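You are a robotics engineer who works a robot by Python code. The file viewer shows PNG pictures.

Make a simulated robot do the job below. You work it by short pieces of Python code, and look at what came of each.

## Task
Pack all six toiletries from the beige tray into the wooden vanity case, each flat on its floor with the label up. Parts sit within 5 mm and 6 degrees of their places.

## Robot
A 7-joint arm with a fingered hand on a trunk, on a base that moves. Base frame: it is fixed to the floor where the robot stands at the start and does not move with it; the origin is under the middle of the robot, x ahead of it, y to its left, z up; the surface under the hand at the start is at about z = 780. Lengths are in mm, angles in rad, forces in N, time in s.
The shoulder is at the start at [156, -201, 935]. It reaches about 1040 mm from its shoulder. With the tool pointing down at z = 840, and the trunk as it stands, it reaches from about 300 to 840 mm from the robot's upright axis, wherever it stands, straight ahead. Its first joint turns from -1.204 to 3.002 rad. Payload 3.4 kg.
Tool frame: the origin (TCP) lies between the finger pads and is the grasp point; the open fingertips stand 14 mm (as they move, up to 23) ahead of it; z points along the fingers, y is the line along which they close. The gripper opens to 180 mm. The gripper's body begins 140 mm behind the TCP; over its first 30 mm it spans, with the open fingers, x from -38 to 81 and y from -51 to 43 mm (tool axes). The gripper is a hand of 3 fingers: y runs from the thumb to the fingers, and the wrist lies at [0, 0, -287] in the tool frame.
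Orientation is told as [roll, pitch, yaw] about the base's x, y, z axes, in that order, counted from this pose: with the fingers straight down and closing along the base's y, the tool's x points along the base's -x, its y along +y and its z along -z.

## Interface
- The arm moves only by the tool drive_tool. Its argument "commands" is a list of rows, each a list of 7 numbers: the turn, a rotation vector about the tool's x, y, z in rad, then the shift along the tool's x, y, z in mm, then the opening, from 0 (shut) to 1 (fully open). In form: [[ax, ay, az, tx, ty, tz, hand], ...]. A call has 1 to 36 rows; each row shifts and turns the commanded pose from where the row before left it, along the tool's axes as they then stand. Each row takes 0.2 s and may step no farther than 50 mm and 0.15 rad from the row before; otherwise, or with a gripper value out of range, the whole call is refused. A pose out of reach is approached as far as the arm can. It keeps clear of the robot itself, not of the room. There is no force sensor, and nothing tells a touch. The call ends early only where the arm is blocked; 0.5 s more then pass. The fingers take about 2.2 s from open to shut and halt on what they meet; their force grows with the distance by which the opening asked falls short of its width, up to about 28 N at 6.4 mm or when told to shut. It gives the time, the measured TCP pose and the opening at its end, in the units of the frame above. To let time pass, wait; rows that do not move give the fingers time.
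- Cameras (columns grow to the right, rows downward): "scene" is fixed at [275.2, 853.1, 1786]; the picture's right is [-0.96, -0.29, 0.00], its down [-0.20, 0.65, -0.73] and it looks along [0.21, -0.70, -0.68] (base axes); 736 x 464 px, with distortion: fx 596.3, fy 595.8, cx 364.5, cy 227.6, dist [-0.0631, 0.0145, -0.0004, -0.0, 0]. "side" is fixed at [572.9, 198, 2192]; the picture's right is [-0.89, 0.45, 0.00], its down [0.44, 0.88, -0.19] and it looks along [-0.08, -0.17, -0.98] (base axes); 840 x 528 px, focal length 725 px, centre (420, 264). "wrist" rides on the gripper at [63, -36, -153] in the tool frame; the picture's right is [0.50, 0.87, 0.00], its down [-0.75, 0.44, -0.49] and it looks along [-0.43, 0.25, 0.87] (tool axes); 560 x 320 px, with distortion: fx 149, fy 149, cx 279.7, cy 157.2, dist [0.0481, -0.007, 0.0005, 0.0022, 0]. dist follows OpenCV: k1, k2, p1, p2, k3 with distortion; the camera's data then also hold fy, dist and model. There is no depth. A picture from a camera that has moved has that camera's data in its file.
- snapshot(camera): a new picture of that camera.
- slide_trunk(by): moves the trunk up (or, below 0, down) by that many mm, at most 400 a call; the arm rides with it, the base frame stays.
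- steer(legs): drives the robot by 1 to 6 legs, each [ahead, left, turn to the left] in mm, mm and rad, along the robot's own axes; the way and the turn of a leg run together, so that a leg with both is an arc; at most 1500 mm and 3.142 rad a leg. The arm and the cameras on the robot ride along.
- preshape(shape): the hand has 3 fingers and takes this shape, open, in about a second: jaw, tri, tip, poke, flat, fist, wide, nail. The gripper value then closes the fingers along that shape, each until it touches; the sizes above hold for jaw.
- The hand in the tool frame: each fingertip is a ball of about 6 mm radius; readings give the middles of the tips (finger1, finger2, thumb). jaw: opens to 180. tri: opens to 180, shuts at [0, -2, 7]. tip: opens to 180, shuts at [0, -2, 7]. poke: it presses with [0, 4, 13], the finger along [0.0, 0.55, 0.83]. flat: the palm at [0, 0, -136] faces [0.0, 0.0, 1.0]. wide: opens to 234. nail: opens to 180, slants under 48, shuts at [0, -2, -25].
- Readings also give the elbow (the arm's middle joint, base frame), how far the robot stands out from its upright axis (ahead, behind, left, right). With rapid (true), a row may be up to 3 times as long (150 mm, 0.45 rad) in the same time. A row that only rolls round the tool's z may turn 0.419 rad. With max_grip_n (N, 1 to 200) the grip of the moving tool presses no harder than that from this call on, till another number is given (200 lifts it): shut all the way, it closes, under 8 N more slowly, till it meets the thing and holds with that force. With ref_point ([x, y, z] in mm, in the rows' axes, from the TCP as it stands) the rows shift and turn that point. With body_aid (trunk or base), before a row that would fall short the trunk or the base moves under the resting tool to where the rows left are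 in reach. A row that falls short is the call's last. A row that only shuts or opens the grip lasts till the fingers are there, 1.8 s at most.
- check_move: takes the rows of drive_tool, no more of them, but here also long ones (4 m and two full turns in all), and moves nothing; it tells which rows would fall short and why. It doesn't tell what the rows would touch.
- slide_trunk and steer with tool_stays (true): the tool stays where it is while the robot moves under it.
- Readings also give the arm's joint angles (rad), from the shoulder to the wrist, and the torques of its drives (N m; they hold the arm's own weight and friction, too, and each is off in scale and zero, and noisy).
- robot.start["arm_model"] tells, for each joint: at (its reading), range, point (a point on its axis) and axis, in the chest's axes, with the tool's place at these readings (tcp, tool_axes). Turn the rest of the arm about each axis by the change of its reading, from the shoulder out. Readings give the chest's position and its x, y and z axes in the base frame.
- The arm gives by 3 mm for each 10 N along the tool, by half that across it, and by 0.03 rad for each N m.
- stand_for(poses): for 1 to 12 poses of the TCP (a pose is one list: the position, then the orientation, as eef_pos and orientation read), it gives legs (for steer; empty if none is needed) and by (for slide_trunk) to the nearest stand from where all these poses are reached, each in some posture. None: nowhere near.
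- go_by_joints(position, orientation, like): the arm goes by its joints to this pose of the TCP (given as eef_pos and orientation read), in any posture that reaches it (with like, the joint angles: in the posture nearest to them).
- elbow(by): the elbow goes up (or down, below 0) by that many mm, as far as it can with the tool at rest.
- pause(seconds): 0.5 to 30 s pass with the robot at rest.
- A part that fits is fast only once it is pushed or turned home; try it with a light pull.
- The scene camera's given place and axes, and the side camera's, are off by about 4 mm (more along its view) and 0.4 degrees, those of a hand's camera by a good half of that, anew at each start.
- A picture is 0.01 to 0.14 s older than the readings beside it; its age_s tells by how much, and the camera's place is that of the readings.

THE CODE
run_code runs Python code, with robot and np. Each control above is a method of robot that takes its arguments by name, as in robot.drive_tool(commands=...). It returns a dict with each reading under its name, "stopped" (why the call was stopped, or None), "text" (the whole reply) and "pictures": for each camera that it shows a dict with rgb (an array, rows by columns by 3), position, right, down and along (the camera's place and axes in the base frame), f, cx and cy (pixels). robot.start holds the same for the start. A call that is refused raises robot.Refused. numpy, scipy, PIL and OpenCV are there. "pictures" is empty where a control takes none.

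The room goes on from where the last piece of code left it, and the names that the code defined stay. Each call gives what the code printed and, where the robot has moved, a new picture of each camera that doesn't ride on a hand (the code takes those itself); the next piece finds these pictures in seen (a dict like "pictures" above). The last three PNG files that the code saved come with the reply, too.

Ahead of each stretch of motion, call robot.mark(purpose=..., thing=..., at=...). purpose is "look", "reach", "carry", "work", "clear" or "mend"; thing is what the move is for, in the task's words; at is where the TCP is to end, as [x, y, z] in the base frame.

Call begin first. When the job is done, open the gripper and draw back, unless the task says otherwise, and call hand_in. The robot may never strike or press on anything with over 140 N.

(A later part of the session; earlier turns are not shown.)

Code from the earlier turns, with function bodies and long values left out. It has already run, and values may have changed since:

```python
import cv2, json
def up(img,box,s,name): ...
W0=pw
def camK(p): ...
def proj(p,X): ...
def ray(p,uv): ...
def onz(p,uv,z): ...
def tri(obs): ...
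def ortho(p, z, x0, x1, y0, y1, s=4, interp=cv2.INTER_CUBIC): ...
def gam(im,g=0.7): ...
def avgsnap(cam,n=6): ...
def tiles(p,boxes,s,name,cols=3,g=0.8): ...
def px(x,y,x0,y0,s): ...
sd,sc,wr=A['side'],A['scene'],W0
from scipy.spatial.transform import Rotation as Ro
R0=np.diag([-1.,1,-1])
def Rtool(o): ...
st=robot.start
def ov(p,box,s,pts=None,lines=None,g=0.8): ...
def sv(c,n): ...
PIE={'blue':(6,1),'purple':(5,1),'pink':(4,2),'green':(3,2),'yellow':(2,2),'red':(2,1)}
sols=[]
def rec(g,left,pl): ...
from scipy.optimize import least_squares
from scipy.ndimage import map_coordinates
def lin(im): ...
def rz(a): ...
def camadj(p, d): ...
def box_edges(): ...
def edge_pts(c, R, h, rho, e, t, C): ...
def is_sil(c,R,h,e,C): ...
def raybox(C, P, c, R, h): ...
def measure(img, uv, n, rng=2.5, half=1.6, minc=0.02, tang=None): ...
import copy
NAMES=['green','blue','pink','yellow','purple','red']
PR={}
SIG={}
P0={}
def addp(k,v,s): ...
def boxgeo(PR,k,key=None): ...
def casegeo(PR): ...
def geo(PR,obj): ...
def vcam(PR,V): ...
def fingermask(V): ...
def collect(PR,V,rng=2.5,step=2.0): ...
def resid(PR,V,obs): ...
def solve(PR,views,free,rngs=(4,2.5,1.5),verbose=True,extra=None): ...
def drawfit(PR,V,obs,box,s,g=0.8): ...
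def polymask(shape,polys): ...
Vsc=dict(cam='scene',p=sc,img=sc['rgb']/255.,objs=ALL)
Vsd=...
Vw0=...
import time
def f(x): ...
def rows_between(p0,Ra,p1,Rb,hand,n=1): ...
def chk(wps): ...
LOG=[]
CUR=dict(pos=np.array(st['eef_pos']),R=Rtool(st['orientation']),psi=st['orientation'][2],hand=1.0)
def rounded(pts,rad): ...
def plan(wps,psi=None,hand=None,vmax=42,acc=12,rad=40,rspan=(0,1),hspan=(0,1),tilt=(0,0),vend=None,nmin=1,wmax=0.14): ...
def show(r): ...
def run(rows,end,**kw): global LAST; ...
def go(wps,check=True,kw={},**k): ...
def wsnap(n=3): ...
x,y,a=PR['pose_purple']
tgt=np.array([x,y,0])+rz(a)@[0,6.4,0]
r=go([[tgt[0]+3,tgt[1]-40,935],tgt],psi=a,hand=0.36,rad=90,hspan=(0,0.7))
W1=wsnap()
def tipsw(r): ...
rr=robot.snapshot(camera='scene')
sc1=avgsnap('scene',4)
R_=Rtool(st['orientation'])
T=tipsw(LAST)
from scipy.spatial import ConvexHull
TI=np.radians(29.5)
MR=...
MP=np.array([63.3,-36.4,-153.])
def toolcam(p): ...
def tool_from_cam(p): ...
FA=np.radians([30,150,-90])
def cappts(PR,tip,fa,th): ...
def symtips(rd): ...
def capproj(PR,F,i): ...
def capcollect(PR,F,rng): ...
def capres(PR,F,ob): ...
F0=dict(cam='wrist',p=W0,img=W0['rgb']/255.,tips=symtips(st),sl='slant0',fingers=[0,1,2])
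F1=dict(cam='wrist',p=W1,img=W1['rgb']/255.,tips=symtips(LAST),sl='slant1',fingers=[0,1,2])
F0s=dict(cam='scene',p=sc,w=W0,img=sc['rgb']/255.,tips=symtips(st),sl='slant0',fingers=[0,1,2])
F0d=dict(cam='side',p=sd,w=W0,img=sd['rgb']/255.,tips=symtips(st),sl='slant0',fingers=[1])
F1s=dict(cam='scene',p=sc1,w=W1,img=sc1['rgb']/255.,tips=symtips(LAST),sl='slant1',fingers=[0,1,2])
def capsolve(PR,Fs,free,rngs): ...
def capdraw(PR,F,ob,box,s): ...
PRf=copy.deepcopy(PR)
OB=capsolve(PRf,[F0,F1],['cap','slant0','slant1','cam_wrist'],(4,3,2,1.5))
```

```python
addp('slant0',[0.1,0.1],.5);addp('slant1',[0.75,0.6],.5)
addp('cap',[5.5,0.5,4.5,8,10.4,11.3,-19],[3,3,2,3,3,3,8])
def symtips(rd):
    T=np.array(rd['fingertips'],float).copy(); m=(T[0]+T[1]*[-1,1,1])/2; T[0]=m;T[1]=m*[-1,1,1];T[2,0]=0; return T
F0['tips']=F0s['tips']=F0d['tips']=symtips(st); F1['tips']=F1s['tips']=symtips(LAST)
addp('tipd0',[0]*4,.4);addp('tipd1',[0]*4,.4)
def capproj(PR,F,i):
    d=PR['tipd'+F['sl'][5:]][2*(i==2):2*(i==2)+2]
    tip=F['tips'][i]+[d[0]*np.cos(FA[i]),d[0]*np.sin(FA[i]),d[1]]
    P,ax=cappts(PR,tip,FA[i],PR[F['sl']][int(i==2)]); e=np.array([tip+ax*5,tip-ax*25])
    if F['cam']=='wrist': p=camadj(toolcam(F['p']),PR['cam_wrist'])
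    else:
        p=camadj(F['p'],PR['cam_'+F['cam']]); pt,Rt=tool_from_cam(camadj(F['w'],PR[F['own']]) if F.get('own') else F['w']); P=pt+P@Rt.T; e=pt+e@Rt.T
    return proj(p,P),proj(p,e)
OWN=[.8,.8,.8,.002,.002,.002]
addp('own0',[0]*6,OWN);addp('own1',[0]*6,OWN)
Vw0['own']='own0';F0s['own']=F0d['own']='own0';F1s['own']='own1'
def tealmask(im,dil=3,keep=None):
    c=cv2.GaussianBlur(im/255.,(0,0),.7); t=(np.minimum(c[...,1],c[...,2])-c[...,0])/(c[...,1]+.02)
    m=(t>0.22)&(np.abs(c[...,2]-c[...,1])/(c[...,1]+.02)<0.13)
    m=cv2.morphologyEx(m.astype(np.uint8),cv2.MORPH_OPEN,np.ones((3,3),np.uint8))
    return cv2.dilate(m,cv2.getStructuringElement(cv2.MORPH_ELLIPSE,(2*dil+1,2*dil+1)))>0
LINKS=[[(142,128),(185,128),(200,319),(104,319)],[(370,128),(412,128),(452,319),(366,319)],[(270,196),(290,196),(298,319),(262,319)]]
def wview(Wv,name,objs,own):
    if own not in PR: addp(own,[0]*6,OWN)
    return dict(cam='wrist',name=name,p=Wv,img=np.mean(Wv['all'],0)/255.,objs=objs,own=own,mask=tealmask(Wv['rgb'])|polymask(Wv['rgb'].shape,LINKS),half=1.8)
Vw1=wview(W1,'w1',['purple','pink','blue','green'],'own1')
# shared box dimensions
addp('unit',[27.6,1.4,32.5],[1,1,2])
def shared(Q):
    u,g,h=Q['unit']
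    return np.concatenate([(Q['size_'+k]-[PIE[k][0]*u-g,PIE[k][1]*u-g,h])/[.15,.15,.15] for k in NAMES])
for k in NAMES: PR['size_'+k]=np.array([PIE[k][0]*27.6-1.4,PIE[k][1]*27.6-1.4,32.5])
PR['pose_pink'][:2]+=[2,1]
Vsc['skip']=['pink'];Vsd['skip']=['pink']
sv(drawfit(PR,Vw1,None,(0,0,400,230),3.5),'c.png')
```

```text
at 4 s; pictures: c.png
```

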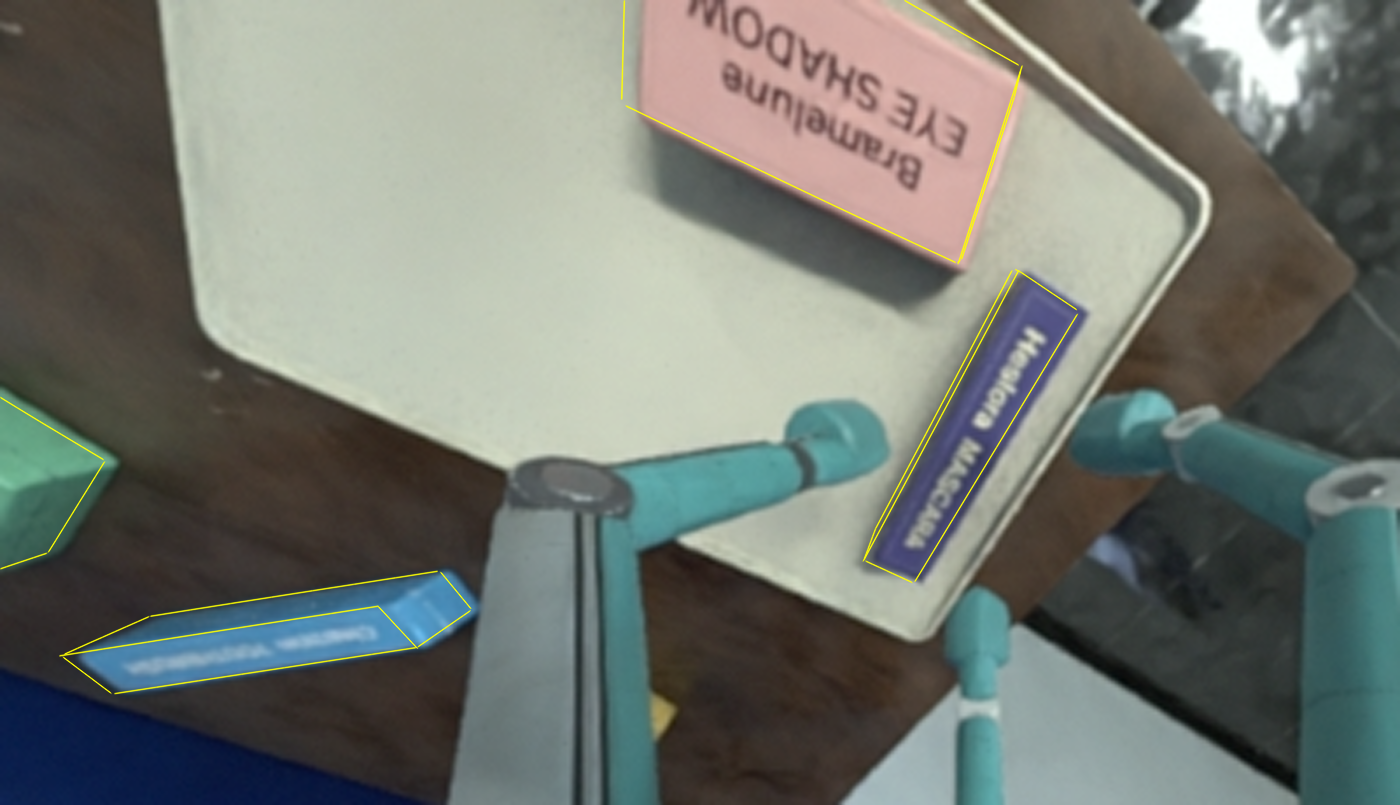

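```python
class Spy(dict):
    def __init__(s,d): super().__init__(d); s.used=set()
    def __getitem__(s,k): s.used.add(k); return super().__getitem__(k)
def gn(PR,terms,free,iters=5):
    idx={};n=0
    for k in free: idx[k]=n; n+=len(PR[k])
    sig=np.concatenate([SIG[k] for k in free]); p0=np.concatenate([P0[k] for k in free])
    for it in range(iters):
        x=np.concatenate([PR[k] for k in free]); Hh=np.diag(1/sig**2); g=(x-p0)/sig**2
        for fn,w,fs in terms:
            sp=Spy(PR); e=fn(sp)
            if len(e)==0: continue
            cols=[];J=[]
            for k in free:
                if k not in sp.used: continue
                for j in range(len(PR[k])):
                    Q=dict(PR); Q[k]=PR[k].copy(); h=1e-4; Q[k][j]+=h; J.append((fn(Q)-e)/h); cols.append(idx[k]+j)
            if not cols: continue
            J=np.array(J).T; ww=w**2*(1/(1+(e/fs)**2) if fs else 1)*np.ones(len(e))
            Hh[np.ix_(cols,cols)]+=J.T@(J*ww[:,None]); g[cols]+=J.T@(ww*e)
        dx=-np.linalg.solve(Hh,g); x=x+dx
        for k in free: PR[k]=x[idx[k]:idx[k]+len(PR[k])].copy()
    cov=np.linalg.inv(Hh); return {k:np.sqrt(np.diag(cov))[idx[k]:idx[k]+len(PR[k])] for k in free}
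def jsolve(PR,views,Fs,free,rngs=(4,2.5,1.5),extra=[],pr=None,iters=4):
    for rng in rngs:
        OB=[collect(PR,V,rng) for V in views]; OF=[capcollect(PR,F,min(rng,2.5)) for F in Fs]; fs=0.25*rng if rng>2 else 0.3
        terms=[]
        for V,ob in zip(views,OB):
            if not ob: continue
            w=np.concatenate([np.minimum(1,o['con']/0.15)*min(1,np.sqrt(6/len(o['t']))) for o in ob])/V.get('sig',0.25)
            terms.append((lambda Q,V=V,ob=ob:resid(Q,V,ob),w,fs))
        for F,ob in zip(Fs,OF): terms.append((lambda Q,F=F,ob=ob:capres(Q,F,ob),1/0.6,fs))
        for ex in extra: terms.append((ex,1.,None))
        sdv=gn(PR,terms,free,iters)
    np.set_printoptions(suppress=True,linewidth=160)
    for k in (free if pr is None else pr): print(k,np.round(PR[k],4),'+-',np.round(sdv[k],3))
    print([(V.get('name',V['cam']),len(resid(PR,V,ob)),float(np.median(np.abs(resid(PR,V,ob))).round(2))) for V,ob in zip(views,OB) if ob])
    return OB,OF
PR['cam_wrist']=np.array([0.5,-0.3,2,-0.004,0,0.])
VIEWS=[Vsc,Vsd,Vw0,Vw1];FS=[F0,F1,F0s,F1s,F0d]
t0=time.time()
OB,OF=jsolve(PR,VIEWS,FS,list(PR),rngs=(4,3,2,1.5),extra=[shared]); print(time.time()-t0)
sv(drawfit(PR,Vw1,OB[3],(0,0,400,230),3.5),'c.png')
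sv(capdraw(PR,F1,OF[1],(210,100,350,210),9),'b.png')
sv(np.hstack([capdraw(PR,F1s,OF[3],(320,300,410,375),8),capdraw(PR,F0s,OF[2],(355,115,455,190),8)]),'a.png')
```

```text
cam_scene [ 1.4566  1.7275 -1.4389 -0.0042  0.0019 -0.002 ] +- [1.653 1.539 2.546 0.001 0.001 0.001]
cam_side [ 1.0774  1.5989 -0.6904  0.0018 -0.0007 -0.0013] +- [2.301 2.304 2.61  0.002 0.002 0.002]
cam_wrist [-0.7036 -0.353   4.2186 -0.0036  0.0071  0.0011] +- [0.301 0.44  0.686 0.002 0.001 0.001]
zt [783.316] +- [1.136]
ztray [3.4037] +- [0.467]
rho [1.4423] +- [0.321]
bias_scene [-0.1667] +- [0.061]
bias_side [-0.206] +- [0.063]
bias_wrist [-0.2068] +- [0.066]
pose_green [794.6568 -71.8242  -0.1437] +- [0.98  0.861 0.004]
size_green [82.1849 54.4049 33.0791] +- [0.258 0.22  0.344]
pose_blue [793.0863  48.9697  -0.6109] +- [0.969 0.82  0.002]
size_blue [165.3341  26.6694  33.0292] +- [0.429 0.188 0.324]
pose_pink [414.7531 119.5706  -1.1688] +- [0.677 0.71  0.004]
size_pink [109.8449  54.4542  33.1135] +- [0.32  0.216 0.353]
pose_yellow [753.4464 193.6573  -0.1155] +- [0.932 0.85  0.006]
size_yellow [54.4525 54.4859 33.1547] +- [0.222 0.217 0.346]
pose_purple [465.5927 225.9652   0.2649] +- [0.713 0.748 0.003]
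size_purple [137.6011  27.0368  33.1621] +- [0.355 0.179 0.353]
pose_red [ 543.2043 -148.6412    0.8835] +- [0.719 0.786 0.009]
size_red [54.5185 26.9129 33.1843] +- [0.225 0.201 0.344]
pose_case [ 626.2639 -281.9625    0.123 ] +- [0.857 0.99  0.002]
size_case [244.4059 133.2131  28.396    9.3741  10.4356] +- [0.579 0.402 0.408 0.195 0.463]
holder [-12.5483 -12.7548  23.8581  29.7066] +- [0.315 0.305 0.429 0.854]
cap [  6.9761   4.9714   4.7888   8.5738  11.4325  11.5878 -19.5487] +- [0.845 0.343 0.899 0.483 0.164 0.08  0.77 ]
slant0 [-0.0117 -0.2178] +- [0.021 0.015]
slant1 [0.5557 0.3319] +- [0.025 0.023]
tipd0 [0.2167 0.0592 0.0375 0.189 ] +- [0.305 0.328 0.338 0.336]
tipd1 [-0.1555  0.0102  0.0985 -0.3042] +- [0.33  0.342 0.294 0.328]
own0 [ 0.6082 -0.3491  0.2052 -0.0009  0.0025  0.0007] +- [0.699 0.656 0.64  0.001 0.001 0.001]
own1 [-0.7887  0.1325 -0.2061  0.0003 -0.0012 -0.0007] +- [0.675 0.651 0.65  0.002 0.001 0.001]
unit [27.6939  0.8851 33.1199] +- [0.082 0.195 0.325]
[('scene', 448, 0.13), ('side', 501, 0.14), ('w0', 318, 0.13), ('w1', 309, 0.16)]
10.65016794204712
at 4 s; pictures: c.png, b.png, a.png
```

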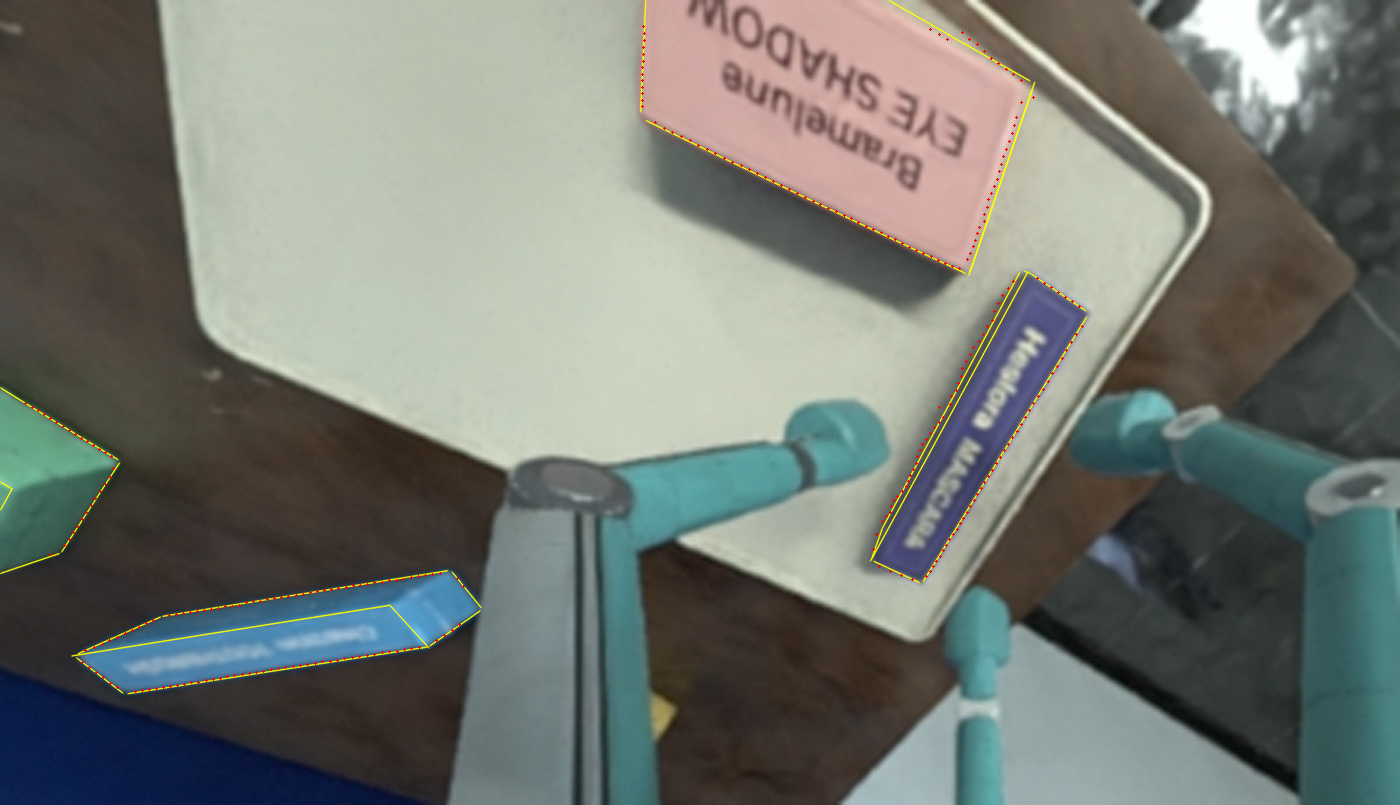

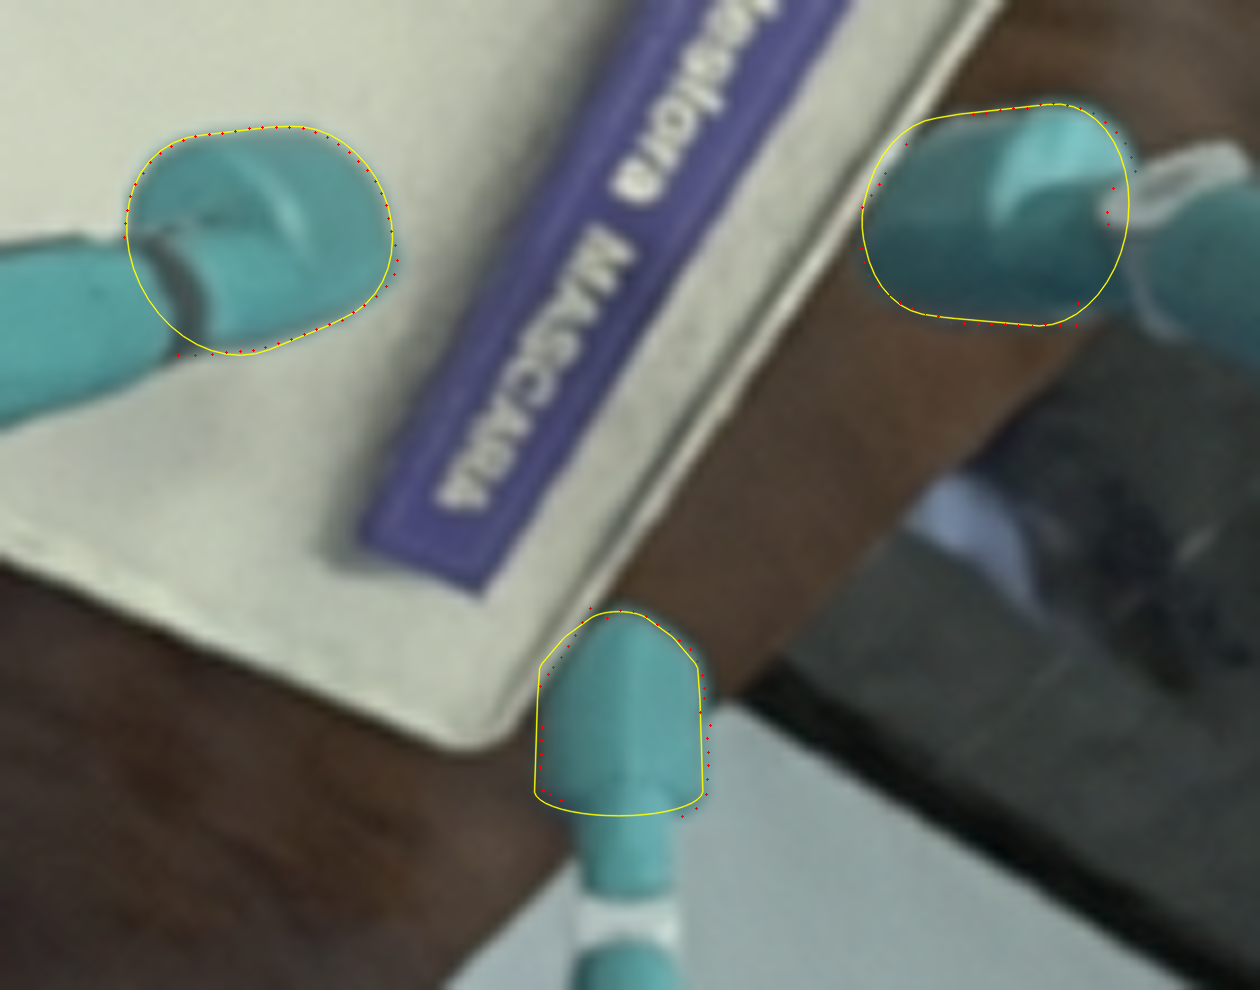

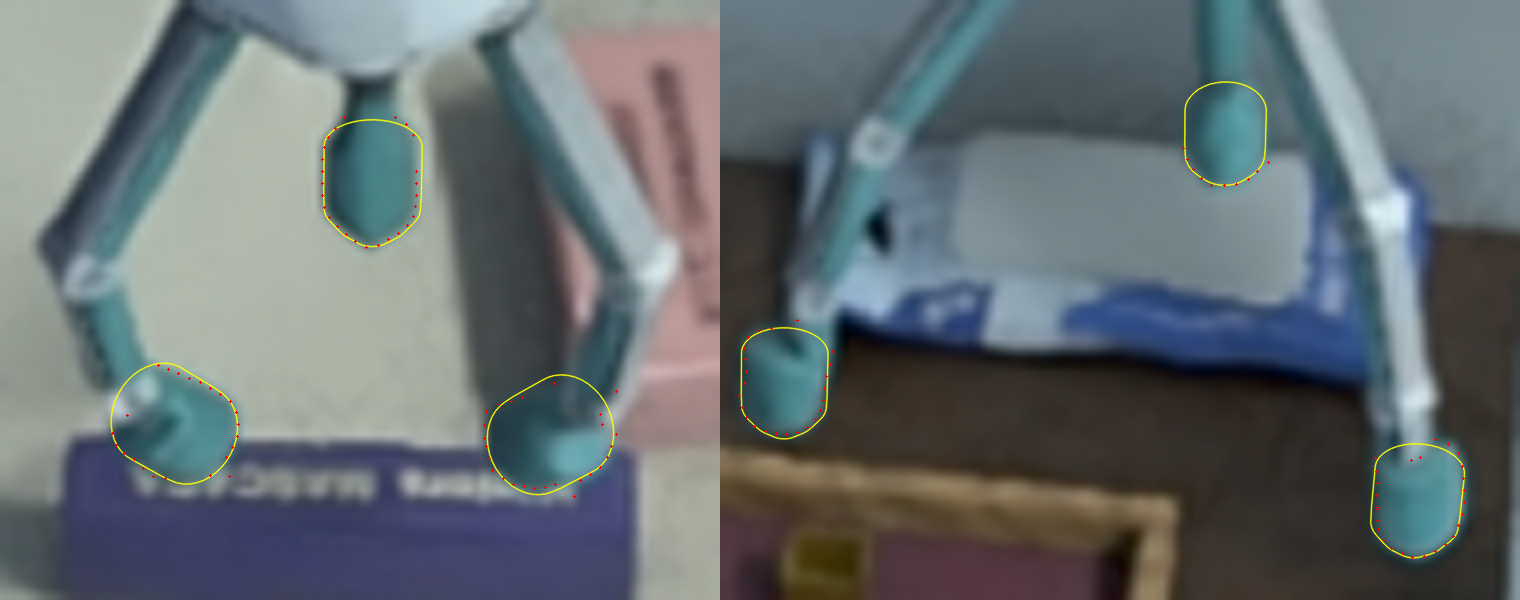

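```python
def toolpose(V):
    return tool_from_cam(camadj(V['p'],PR[V['own']]))
BIAS=dict(p=np.zeros(3),r=np.zeros(3))
def setbias(pt,Rt,gain=1.):
    BIAS['p']=BIAS['p']*(1-gain)+gain*(pt-CUR['pos']); BIAS['r']=BIAS['r']*(1-gain)+gain*Ro.from_matrix(Rt@CUR['R'].T).as_rotvec()
    print('bias',BIAS['p'].round(2),BIAS['r'].round(4))
def cmdpose(p,R,psi_near):
    Rc=Ro.from_rotvec(-BIAS['r']).as_matrix()@R
    e=Ro.from_matrix(Rc@R0.T).as_euler('xyz'); e[2]+=2*np.pi*np.round((psi_near-e[2])/(2*np.pi))
    return np.array(p,float)-BIAS['p'],e
def goto(p,R,via=[],psi_near=None,**k):
    pc,e=cmdpose(p,R,CUR['psi'] if psi_near is None else psi_near)
    return go([np.array(v,float)-BIAS['p'] for v in via]+[pc],psi=e[2],tilt=(e[0],e[1]),**k)
def grip(h,n=1,**kw):
    end=dict(CUR);end['hand']=h
    return run([[0,0,0,0,0,0,h]]*n,end,**kw)
def campose(Wv):
    pt,Rt=tool_from_cam(Wv); print('cam-derived',pt.round(1),Ro.from_matrix(Rt@R0.T).as_euler('xyz').round(4),'minus cmd',(pt-CUR['pos']).round(1),Ro.from_matrix(Rt@CUR['R'].T).as_rotvec().round(4)); return pt,Rt
setbias(*toolpose(Vw1))
x,y,a=PR['pose_purple']; top=PR['zt'][0]+PR['ztray'][0]+PR['unit'][2]
G=np.array([x,y,top+7-5])+rz(a)@[0,7.3,0]; print(G)
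r=goto(G,Rtool([0,0,a]),via=[G+[0,0,30]],vmax=22,acc=8,vend=5)
W2=wsnap(); pt,Rt=campose(W2); print('off target',(pt-G).round(1))
up(gam(W2['rgb'],.8),(140,20,420,260),4,'c.png')
sc2=avgsnap('scene',3); up(gam(sc2['rgb'],.8),(310,300,425,395),9,'a.png')
```

```text
bias [-2.26 -1.3   2.99] [-0.0029  0.0021 -0.0041]
[463.68182353 233.01063684 821.83956544]
6 rows
t 5.7 stopped None pos [464.7, 234.5, 820.1] ori [0.0, -0.004, 0.27] gap 66.6 tips [[34.3, 18.3, 7.0], [-33.9, 18.5, 7.0], [-0.1, -38.8, 7.6]]
  err [-1.2  0.2  1.2] [-0.0018 -0.0018  0.001 ] q [2.621, -0.126, -1.702, 1.459, -0.988, 1.454, 2.813] elbow [473.7, -119.4, 1136.5] chest [143.7, 0.0, 943.2] base [-0.8, 0.0, -0.001]
cam-derived [465.  234.7 821.9] [ 0.0002 -0.0033  0.2689] minus cmd [-0.9  0.4  3.1] [-0.0018 -0.0011 -0.0001]
off target [1.4 1.7 0.1]
at 6 s; pictures: scene, side, c.png, a.png
```

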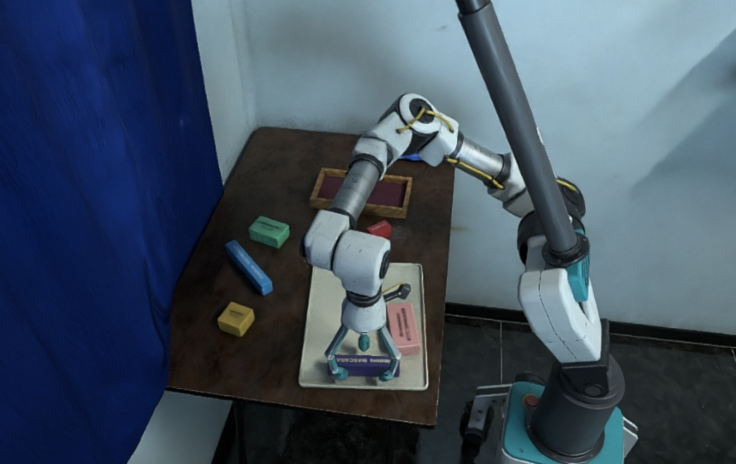

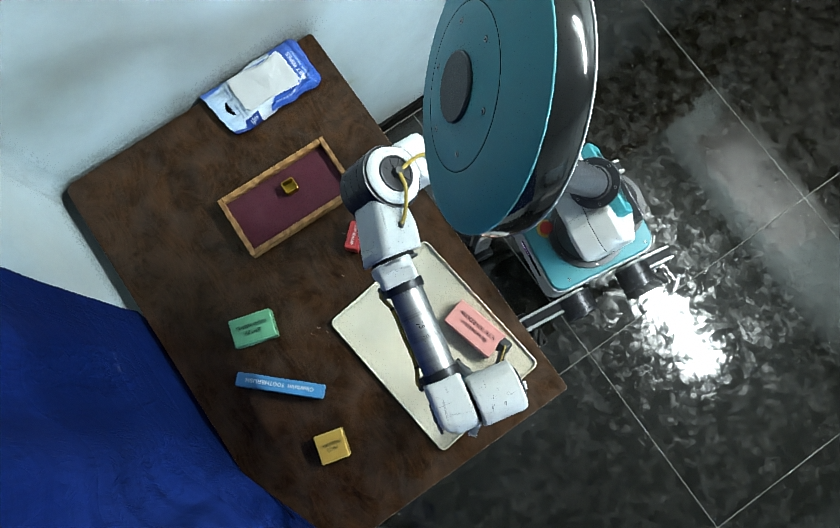

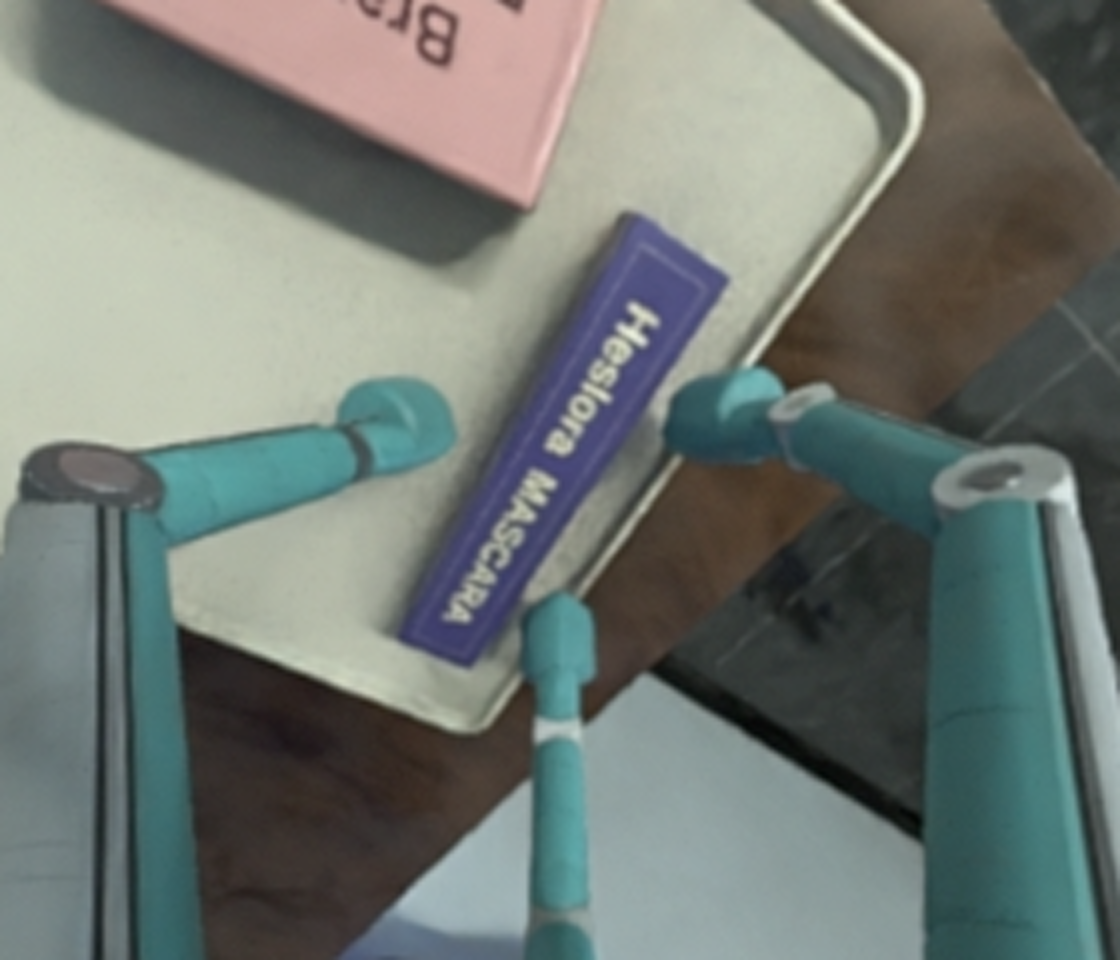

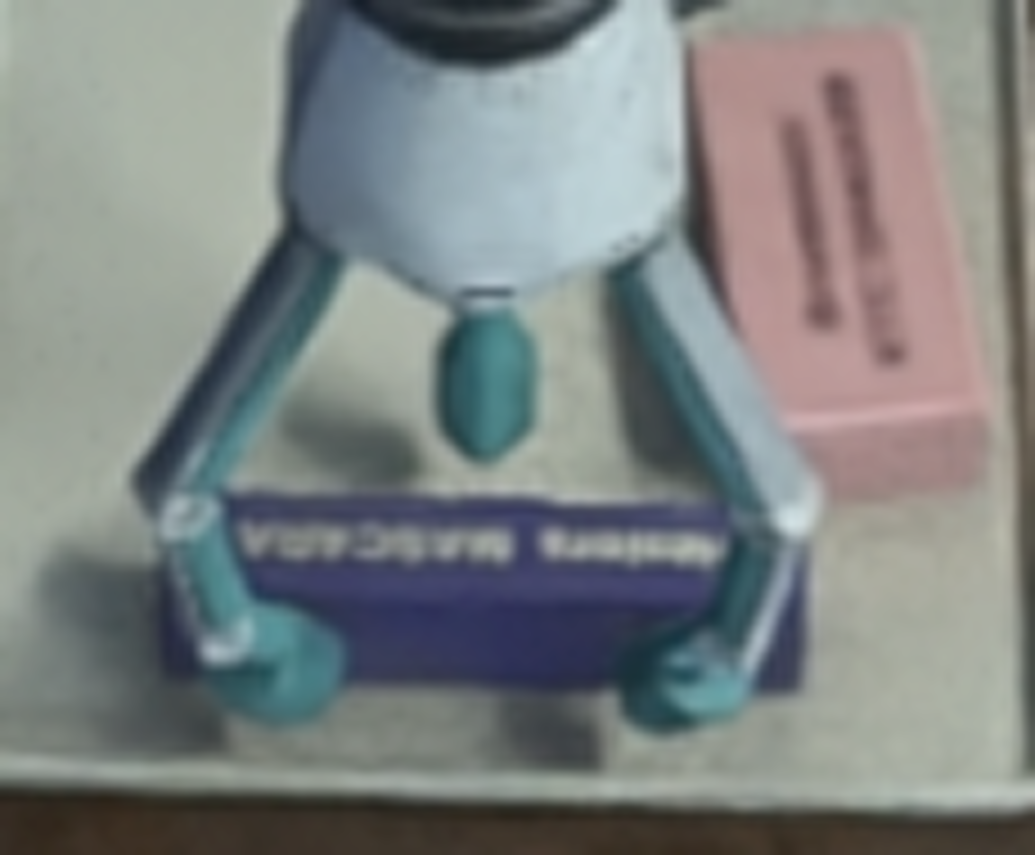

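```python
Vw2=wview(W2,'w2',['purple','pink'],'own2'); VIEWS.append(Vw2)
F2=dict(cam='wrist',p=W2,img=Vw2['img'],tips=symtips(LAST),sl='slant1',fingers=[0,1,2])
F2s=dict(cam='scene',p=sc2,w=W2,own='own2',img=sc2['rgb']/255.,tips=symtips(LAST),sl='slant1',fingers=[0,1,2]); FS+=[F2,F2s]
OB,OF=jsolve(PR,VIEWS,FS,list(PR),rngs=(2.5,1.5),extra=[shared],pr=['cam_wrist','zt','ztray','rho','bias_wrist','pose_purple','unit','cap','slant1','own0','own1','own2'])
pt,Rt=toolpose(Vw2); print(pt.round(1),Ro.from_matrix(Rt@R0.T).as_euler('xyz').round(4))
c,R,h=boxgeo(PR,'purple'); print('box top centre in tool',((c+[0,0,h[2]]-pt)@Rt).round(2))
sv(drawfit(PR,Vw2,OB[-1],(200,40,360,210),6),'c.png')
```

```text
cam_wrist [-1.3924 -0.0929  4.2327 -0.0016  0.0083  0.0029] +- [0.278 0.423 0.658 0.002 0.001 0.001]
zt [782.6948] +- [1.022]
ztray [3.5016] +- [0.469]
rho [1.428] +- [0.319]
bias_wrist [-0.2488] +- [0.065]
pose_purple [466.1556 225.7666   0.2632] +- [0.555 0.568 0.002]
unit [27.5679  0.5809 33.1232] +- [0.079 0.192 0.324]
cap [  7.0027   4.9893   4.836    8.5745  11.2899  11.5957 -19.991 ] +- [0.815 0.321 0.728 0.393 0.153 0.065 0.728]
slant1 [0.5478 0.3318] +- [0.018 0.016]
own0 [ 0.5621 -0.3504  0.4237 -0.0018  0.0018  0.0003] +- [0.679 0.608 0.612 0.001 0.001 0.001]
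own1 [-1.0396  0.8231 -0.1645  0.001  -0.0014 -0.0011] +- [0.547 0.557 0.516 0.002 0.001 0.001]
own2 [ 0.332  -0.6897 -0.277   0.0001  0.0011  0.0008] +- [0.565 0.559 0.549 0.002 0.002 0.002]
[('scene', 447, 0.13), ('side', 502, 0.14), ('w0', 317, 0.14), ('w1', 309, 0.16), ('w2', 172, 0.32)]
[464.1 234.5 821.8] [ 0.0014 -0.0026  0.2688]
box top centre in tool [ 0.38 -8.98  2.39]
at 6 s; pictures: c.png
```

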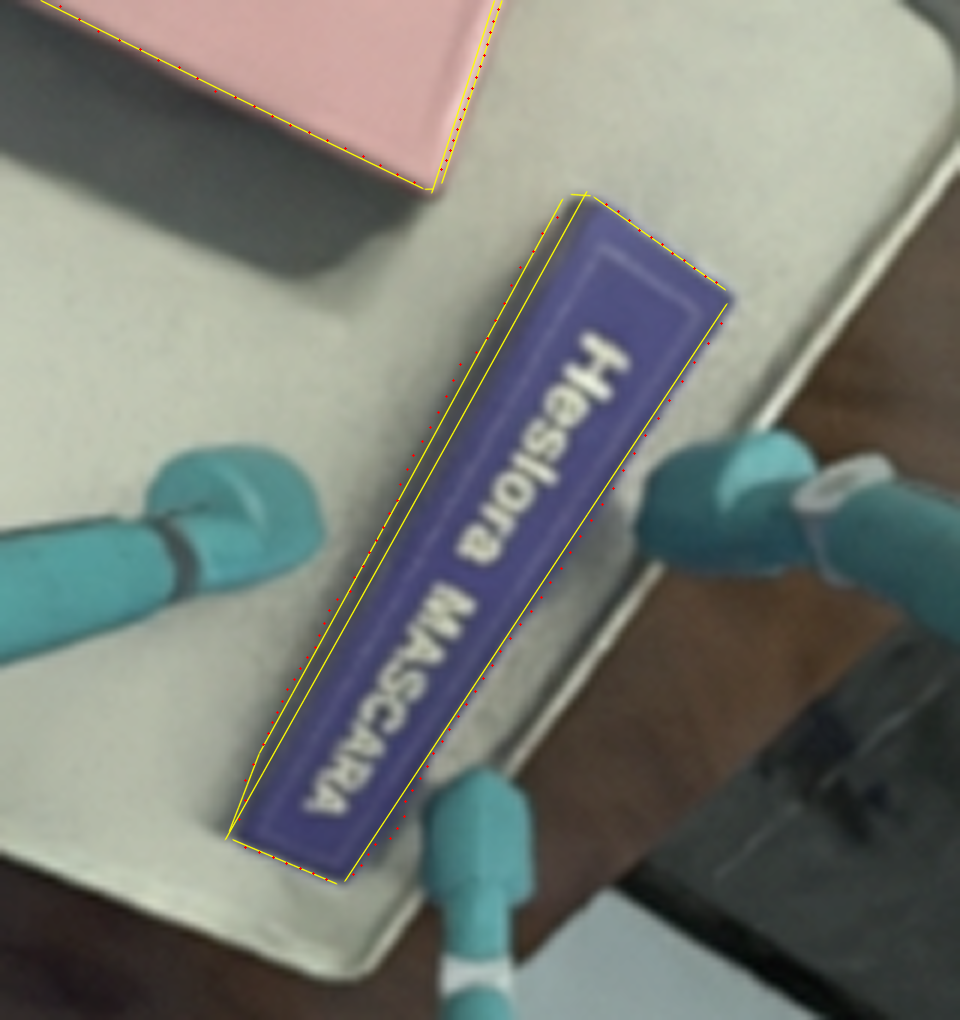

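```python
r=grip(0.0,max_grip_n=12); print(r['text'])
W3=wsnap(); campose(W3)
up(gam(W3['rgb'],.8),(200,40,360,210),6,'c.png')
sc3=avgsnap('scene',3); up(gam(sc3['rgb'],.8),(310,300,425,395),9,'a.png')
```

```text
t 7.8 stopped None pos [465.0, 234.4, 819.6] ori [0.0, -0.004, 0.268] gap 32.2 tips [[11.5, 10.1, 5.0], [-11.5, 10.4, 5.1], [0.7, -24.9, 6.5]]
  err [-0.9  0.1  0.7] [-0.0018 -0.0018 -0.001 ] q [2.621, -0.126, -1.702, 1.461, -0.99, 1.452, 2.813] elbow [473.3, -120.7, 1135.1] chest [143.7, 0.0, 943.2] base [-0.8, 0.0, -0.001]
time: 7.8
eef_pos: [465.0, 234.4, 819.6]
orientation: [0.0, -0.004, 0.268]
finger_gap: 32.2
shape: jaw
fingertips: [[11.5, 10.1, 5.0], [-11.5, 10.4, 5.1], [0.7, -24.9, 6.5]]
joint angles: [2.621, -0.126, -1.702, 1.461, -0.99, 1.452, 2.813]
joint torques: [19.97, 5.72, 7.15, -4.39, 0.89, -0.11, -0.03]
elbow: [473.3, -120.7, 1135.1]
joints allow a turn about the tool's z of: [0.349, -5.934]
trunk travel left (down, up): [-50.0, 492.0]
robot x, y, heading: [-0.8, 0.0, -0.001]
stands out: [585.0, 255.0, 290.0, 267.0]
chest position: [143.7, 0.0, 943.2]
chest axes: [[0.8851, 0.0003, -0.4654], [0.0, 1.0, 0.0007], [0.4654, -0.0006, 0.8851]]
cam-derived [465.3 234.6 821.4] [ 0.0005 -0.0036  0.2686] minus cmd [-0.7  0.3  2.6] [-0.0015 -0.0012 -0.0004]
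at 8 s; pictures: scene, side, c.png, a.png
```

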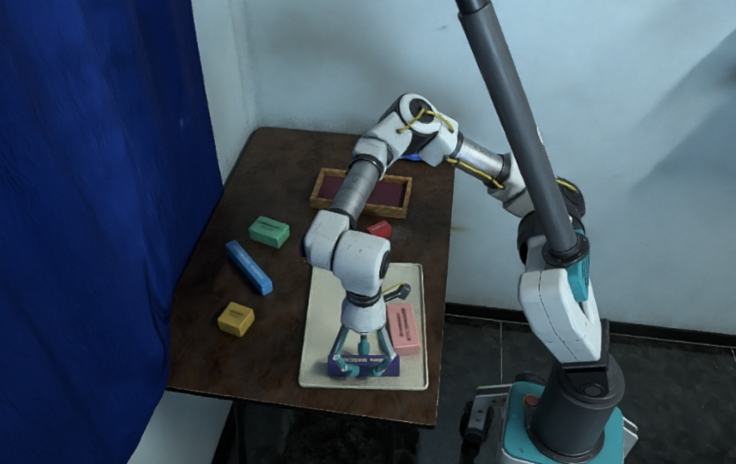

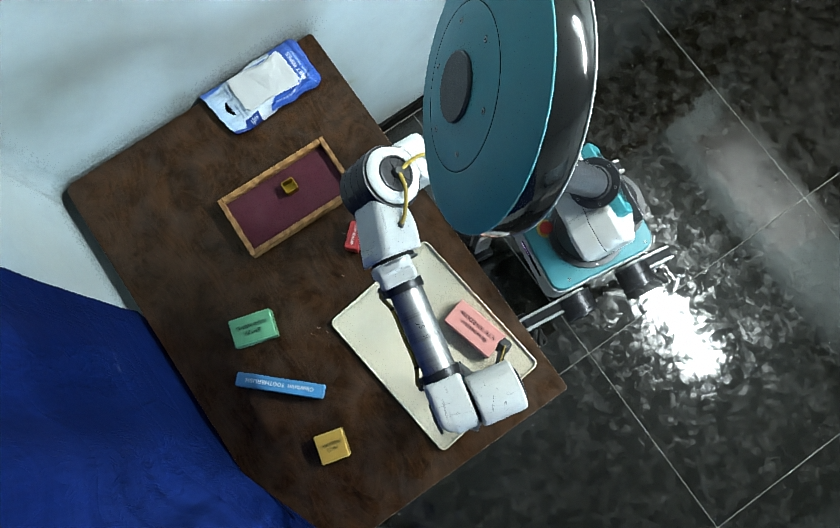

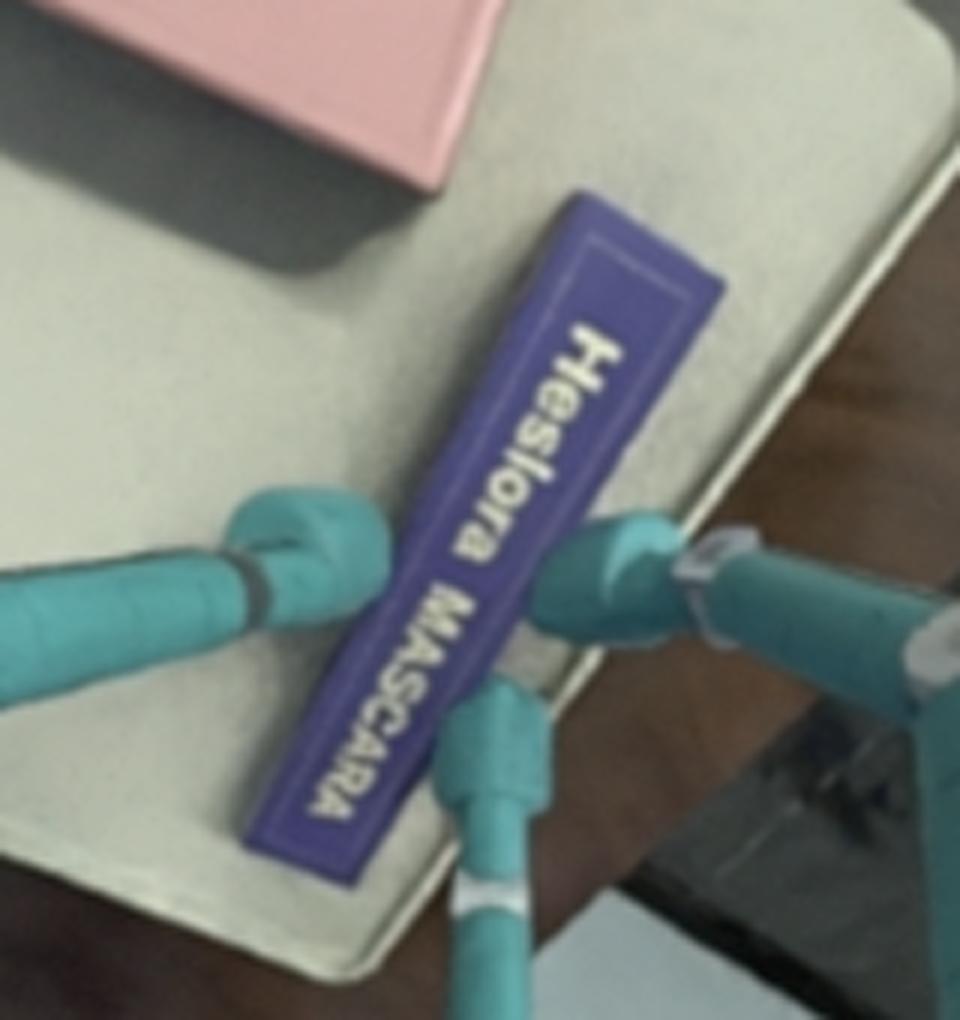

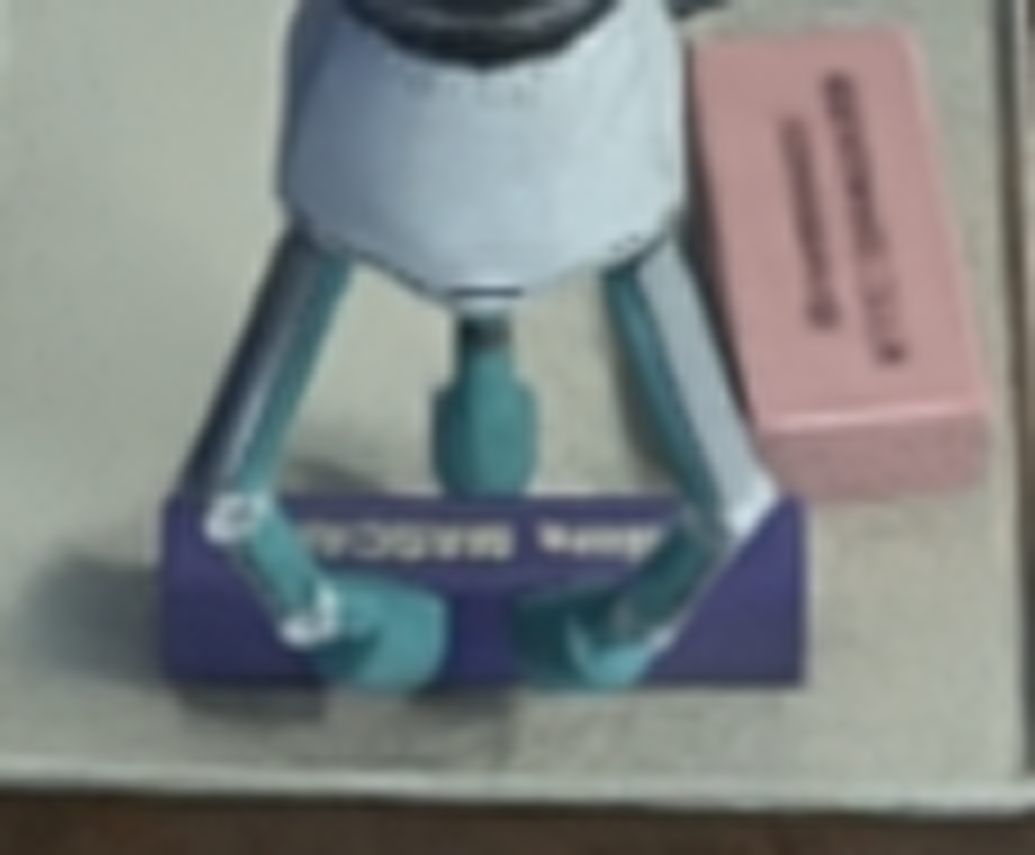

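```python
CASE=PR['pose_case']
def cell(k,PRx=None,dv=(0,0)):
    i,j,a,b=sols[0][k]; x,y,an=PR['pose_case']; u=PR['unit'][0]
    return np.array([x,y,0])+rz(an)@[(i+a/2-4)*u+dv[0],(j+b/2-2)*u+dv[1],0]
c=cell('purple'); robot.mark(purpose='carry',thing='mascara',at=[float(c[0]),float(c[1]+8),829.])
r=go([CUR['pos']+[0,-4,50]],vmax=20,acc=6,vend=10)
W4=wsnap(); campose(W4)
up(gam(W4['rgb'],.8),(200,40,360,210),6,'c.png')
sc4=avgsnap('scene',3); up(gam(sc4['rgb'],.8),(310,285,425,380),9,'a.png')
```

```text
5 rows
t 9.4 stopped None pos [464.1, 231.6, 870.7] ori [0.0, -0.004, 0.27] gap 29.2 tips [[5.5, 9.1, 3.5], [-6.4, 10.5, 4.0], [0.7, -24.9, 6.5]]
  err [-1.8  1.3  1.8] [ 0.0011 -0.0039  0.001 ] q [2.676, -0.112, -1.655, 1.403, -0.941, 1.534, 2.779] elbow [464.2, -125.8, 1159.0] chest [143.7, 0.0, 943.2] base [-0.8, 0.0, -0.001]
cam-derived [464.  232.5 870.7] [ 0.0001 -0.0045  0.2712] minus cmd [-1.9  2.2  1.8] [ 0.0013 -0.0044  0.0022]
at 9 s; pictures: scene, side, c.png, a.png
```

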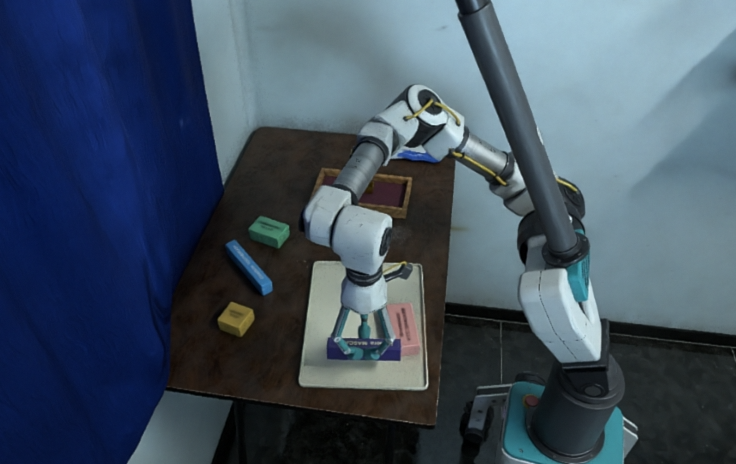

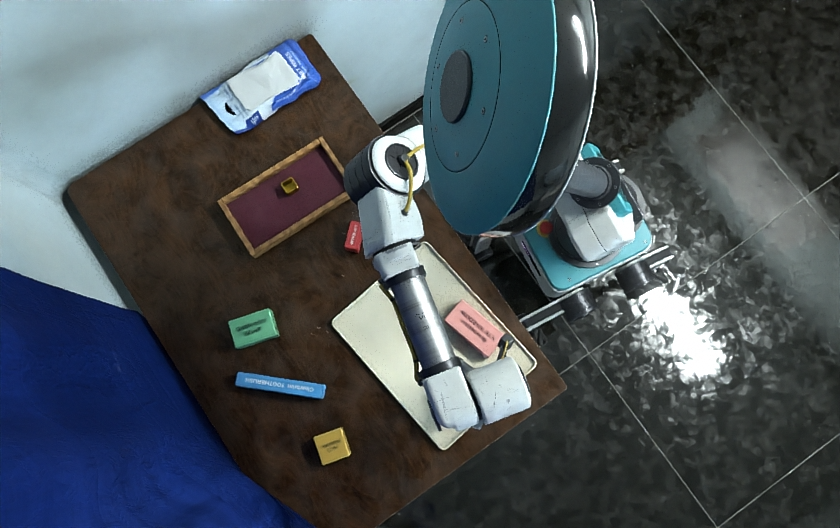

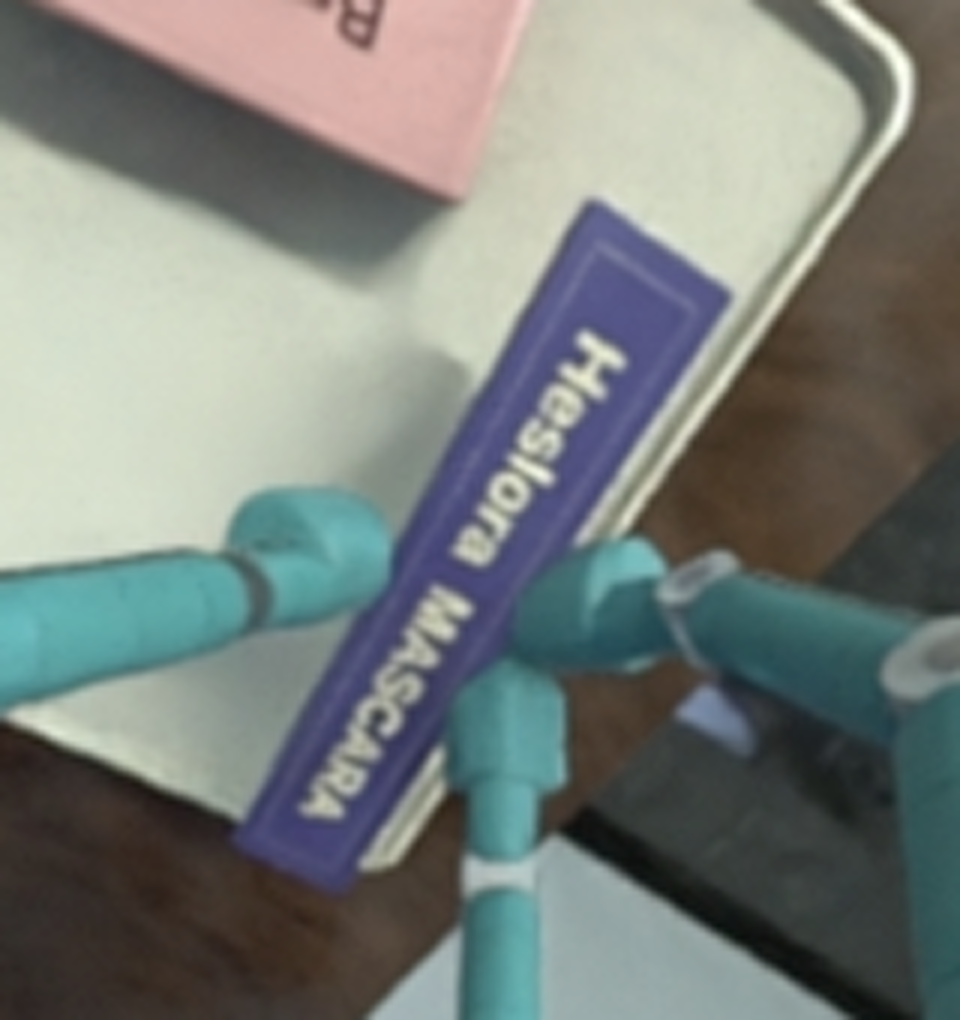

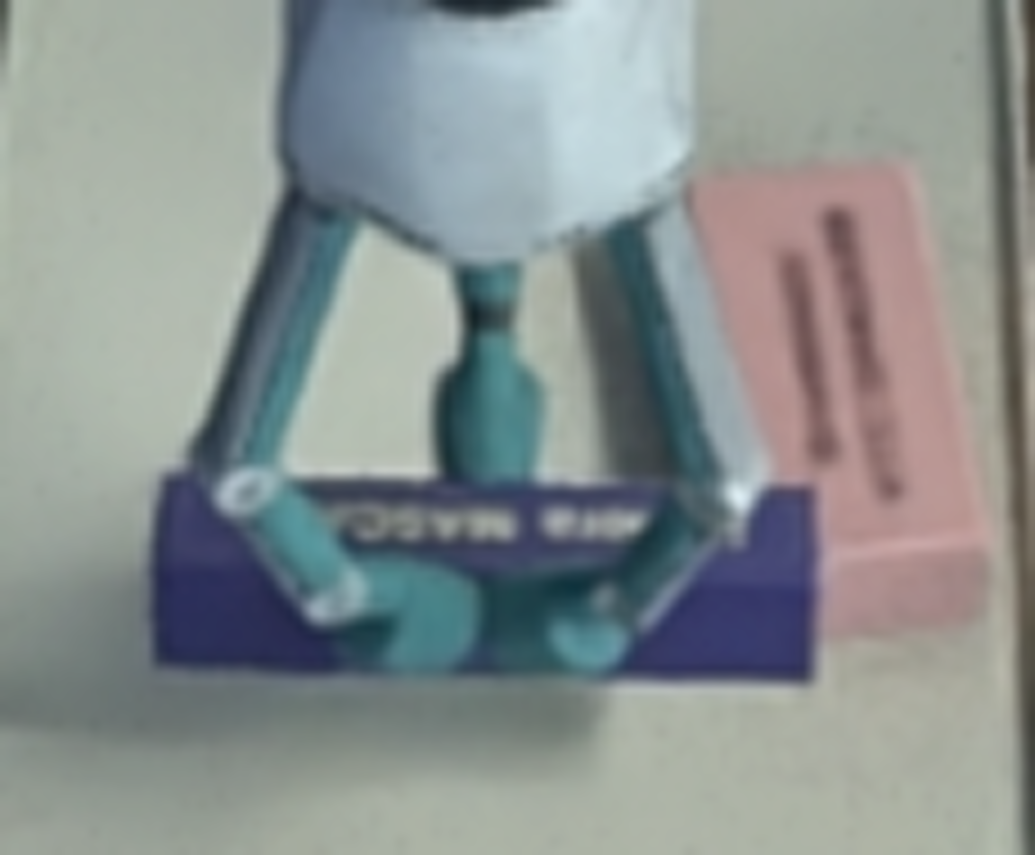

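```python
_geo=geo
def geo(PR,obj):
    if obj.startswith('held_'):
        k=obj[5:].split('#')[0]; v=PR[obj]; R=rz(v[5])@Ro.from_euler('xy',v[3:5]).as_matrix(); h=PR['size_'+k]/2
        return v[:3]-R[:,2]*h[2],R,h,PR['rho'][0]
    return _geo(PR,obj)
def fview(p,cam,objs,mask=None,name=None):
    m=tealmask(p['rgb'],2)
    if mask is not None: m|=polymask(p['rgb'].shape,mask)
    return dict(cam=cam,name=name or cam,p=p,img=p['rgb']/255.,objs=objs,mask=m)
def inhand(key,V):
    pt,Rt=toolpose(V); c,R,h,_=geo(PR,key); top=c+R[:,2]*h[2]
    pl=(top-pt)@Rt; Rl=Rt.T@R
    print('top centre in tool',pl.round(2),'world roll,pitch,yaw',PR[key][3:].round(4)); return pl,Rl
key='held_purple#4'
pt,Rt=tool_from_cam(W4); addp(key,[*(pt+Rt@[0.4,-8,2.4]),0,0,0.265],[4,4,4,.15,.1,.1])
Vw4=wview(W4,'w4',[key,'pink'],'own4'); Vs4=fview(sc4,'scene',[key],[[(330,325),(345,325),(345,341),(330,341)],[(383,325),(398,325),(398,341),(383,341)]])
OB,_=jsolve(PR,[Vw4,Vs4],[],[key,'own4'],rngs=(3,2,1.5))
HL=inhand(key,Vw4)
sv(drawfit(PR,Vw4,OB[0],(200,40,360,210),6),'c.png'); sv(drawfit(PR,Vs4,OB[1],(315,320,415,375),10),'a.png')
```

```text
held_purple#4 [466.2684 223.3209 872.3613   0.1075  -0.0078   0.2674] +- [0.173 0.287 0.458 0.01  0.007 0.003]
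own4 [-0.0399  1.2119 -1.6911  0.0012 -0.0002  0.0021] +- [0.427 0.383 0.354 0.002 0.002 0.001]
[('w4', 145, 0.21), ('scene', 42, 0.34)]
top centre in tool [ 0.32 -9.46  0.31] world roll,pitch,yaw [ 0.1075 -0.0078  0.2674]
at 9 s; pictures: c.png, a.png
```

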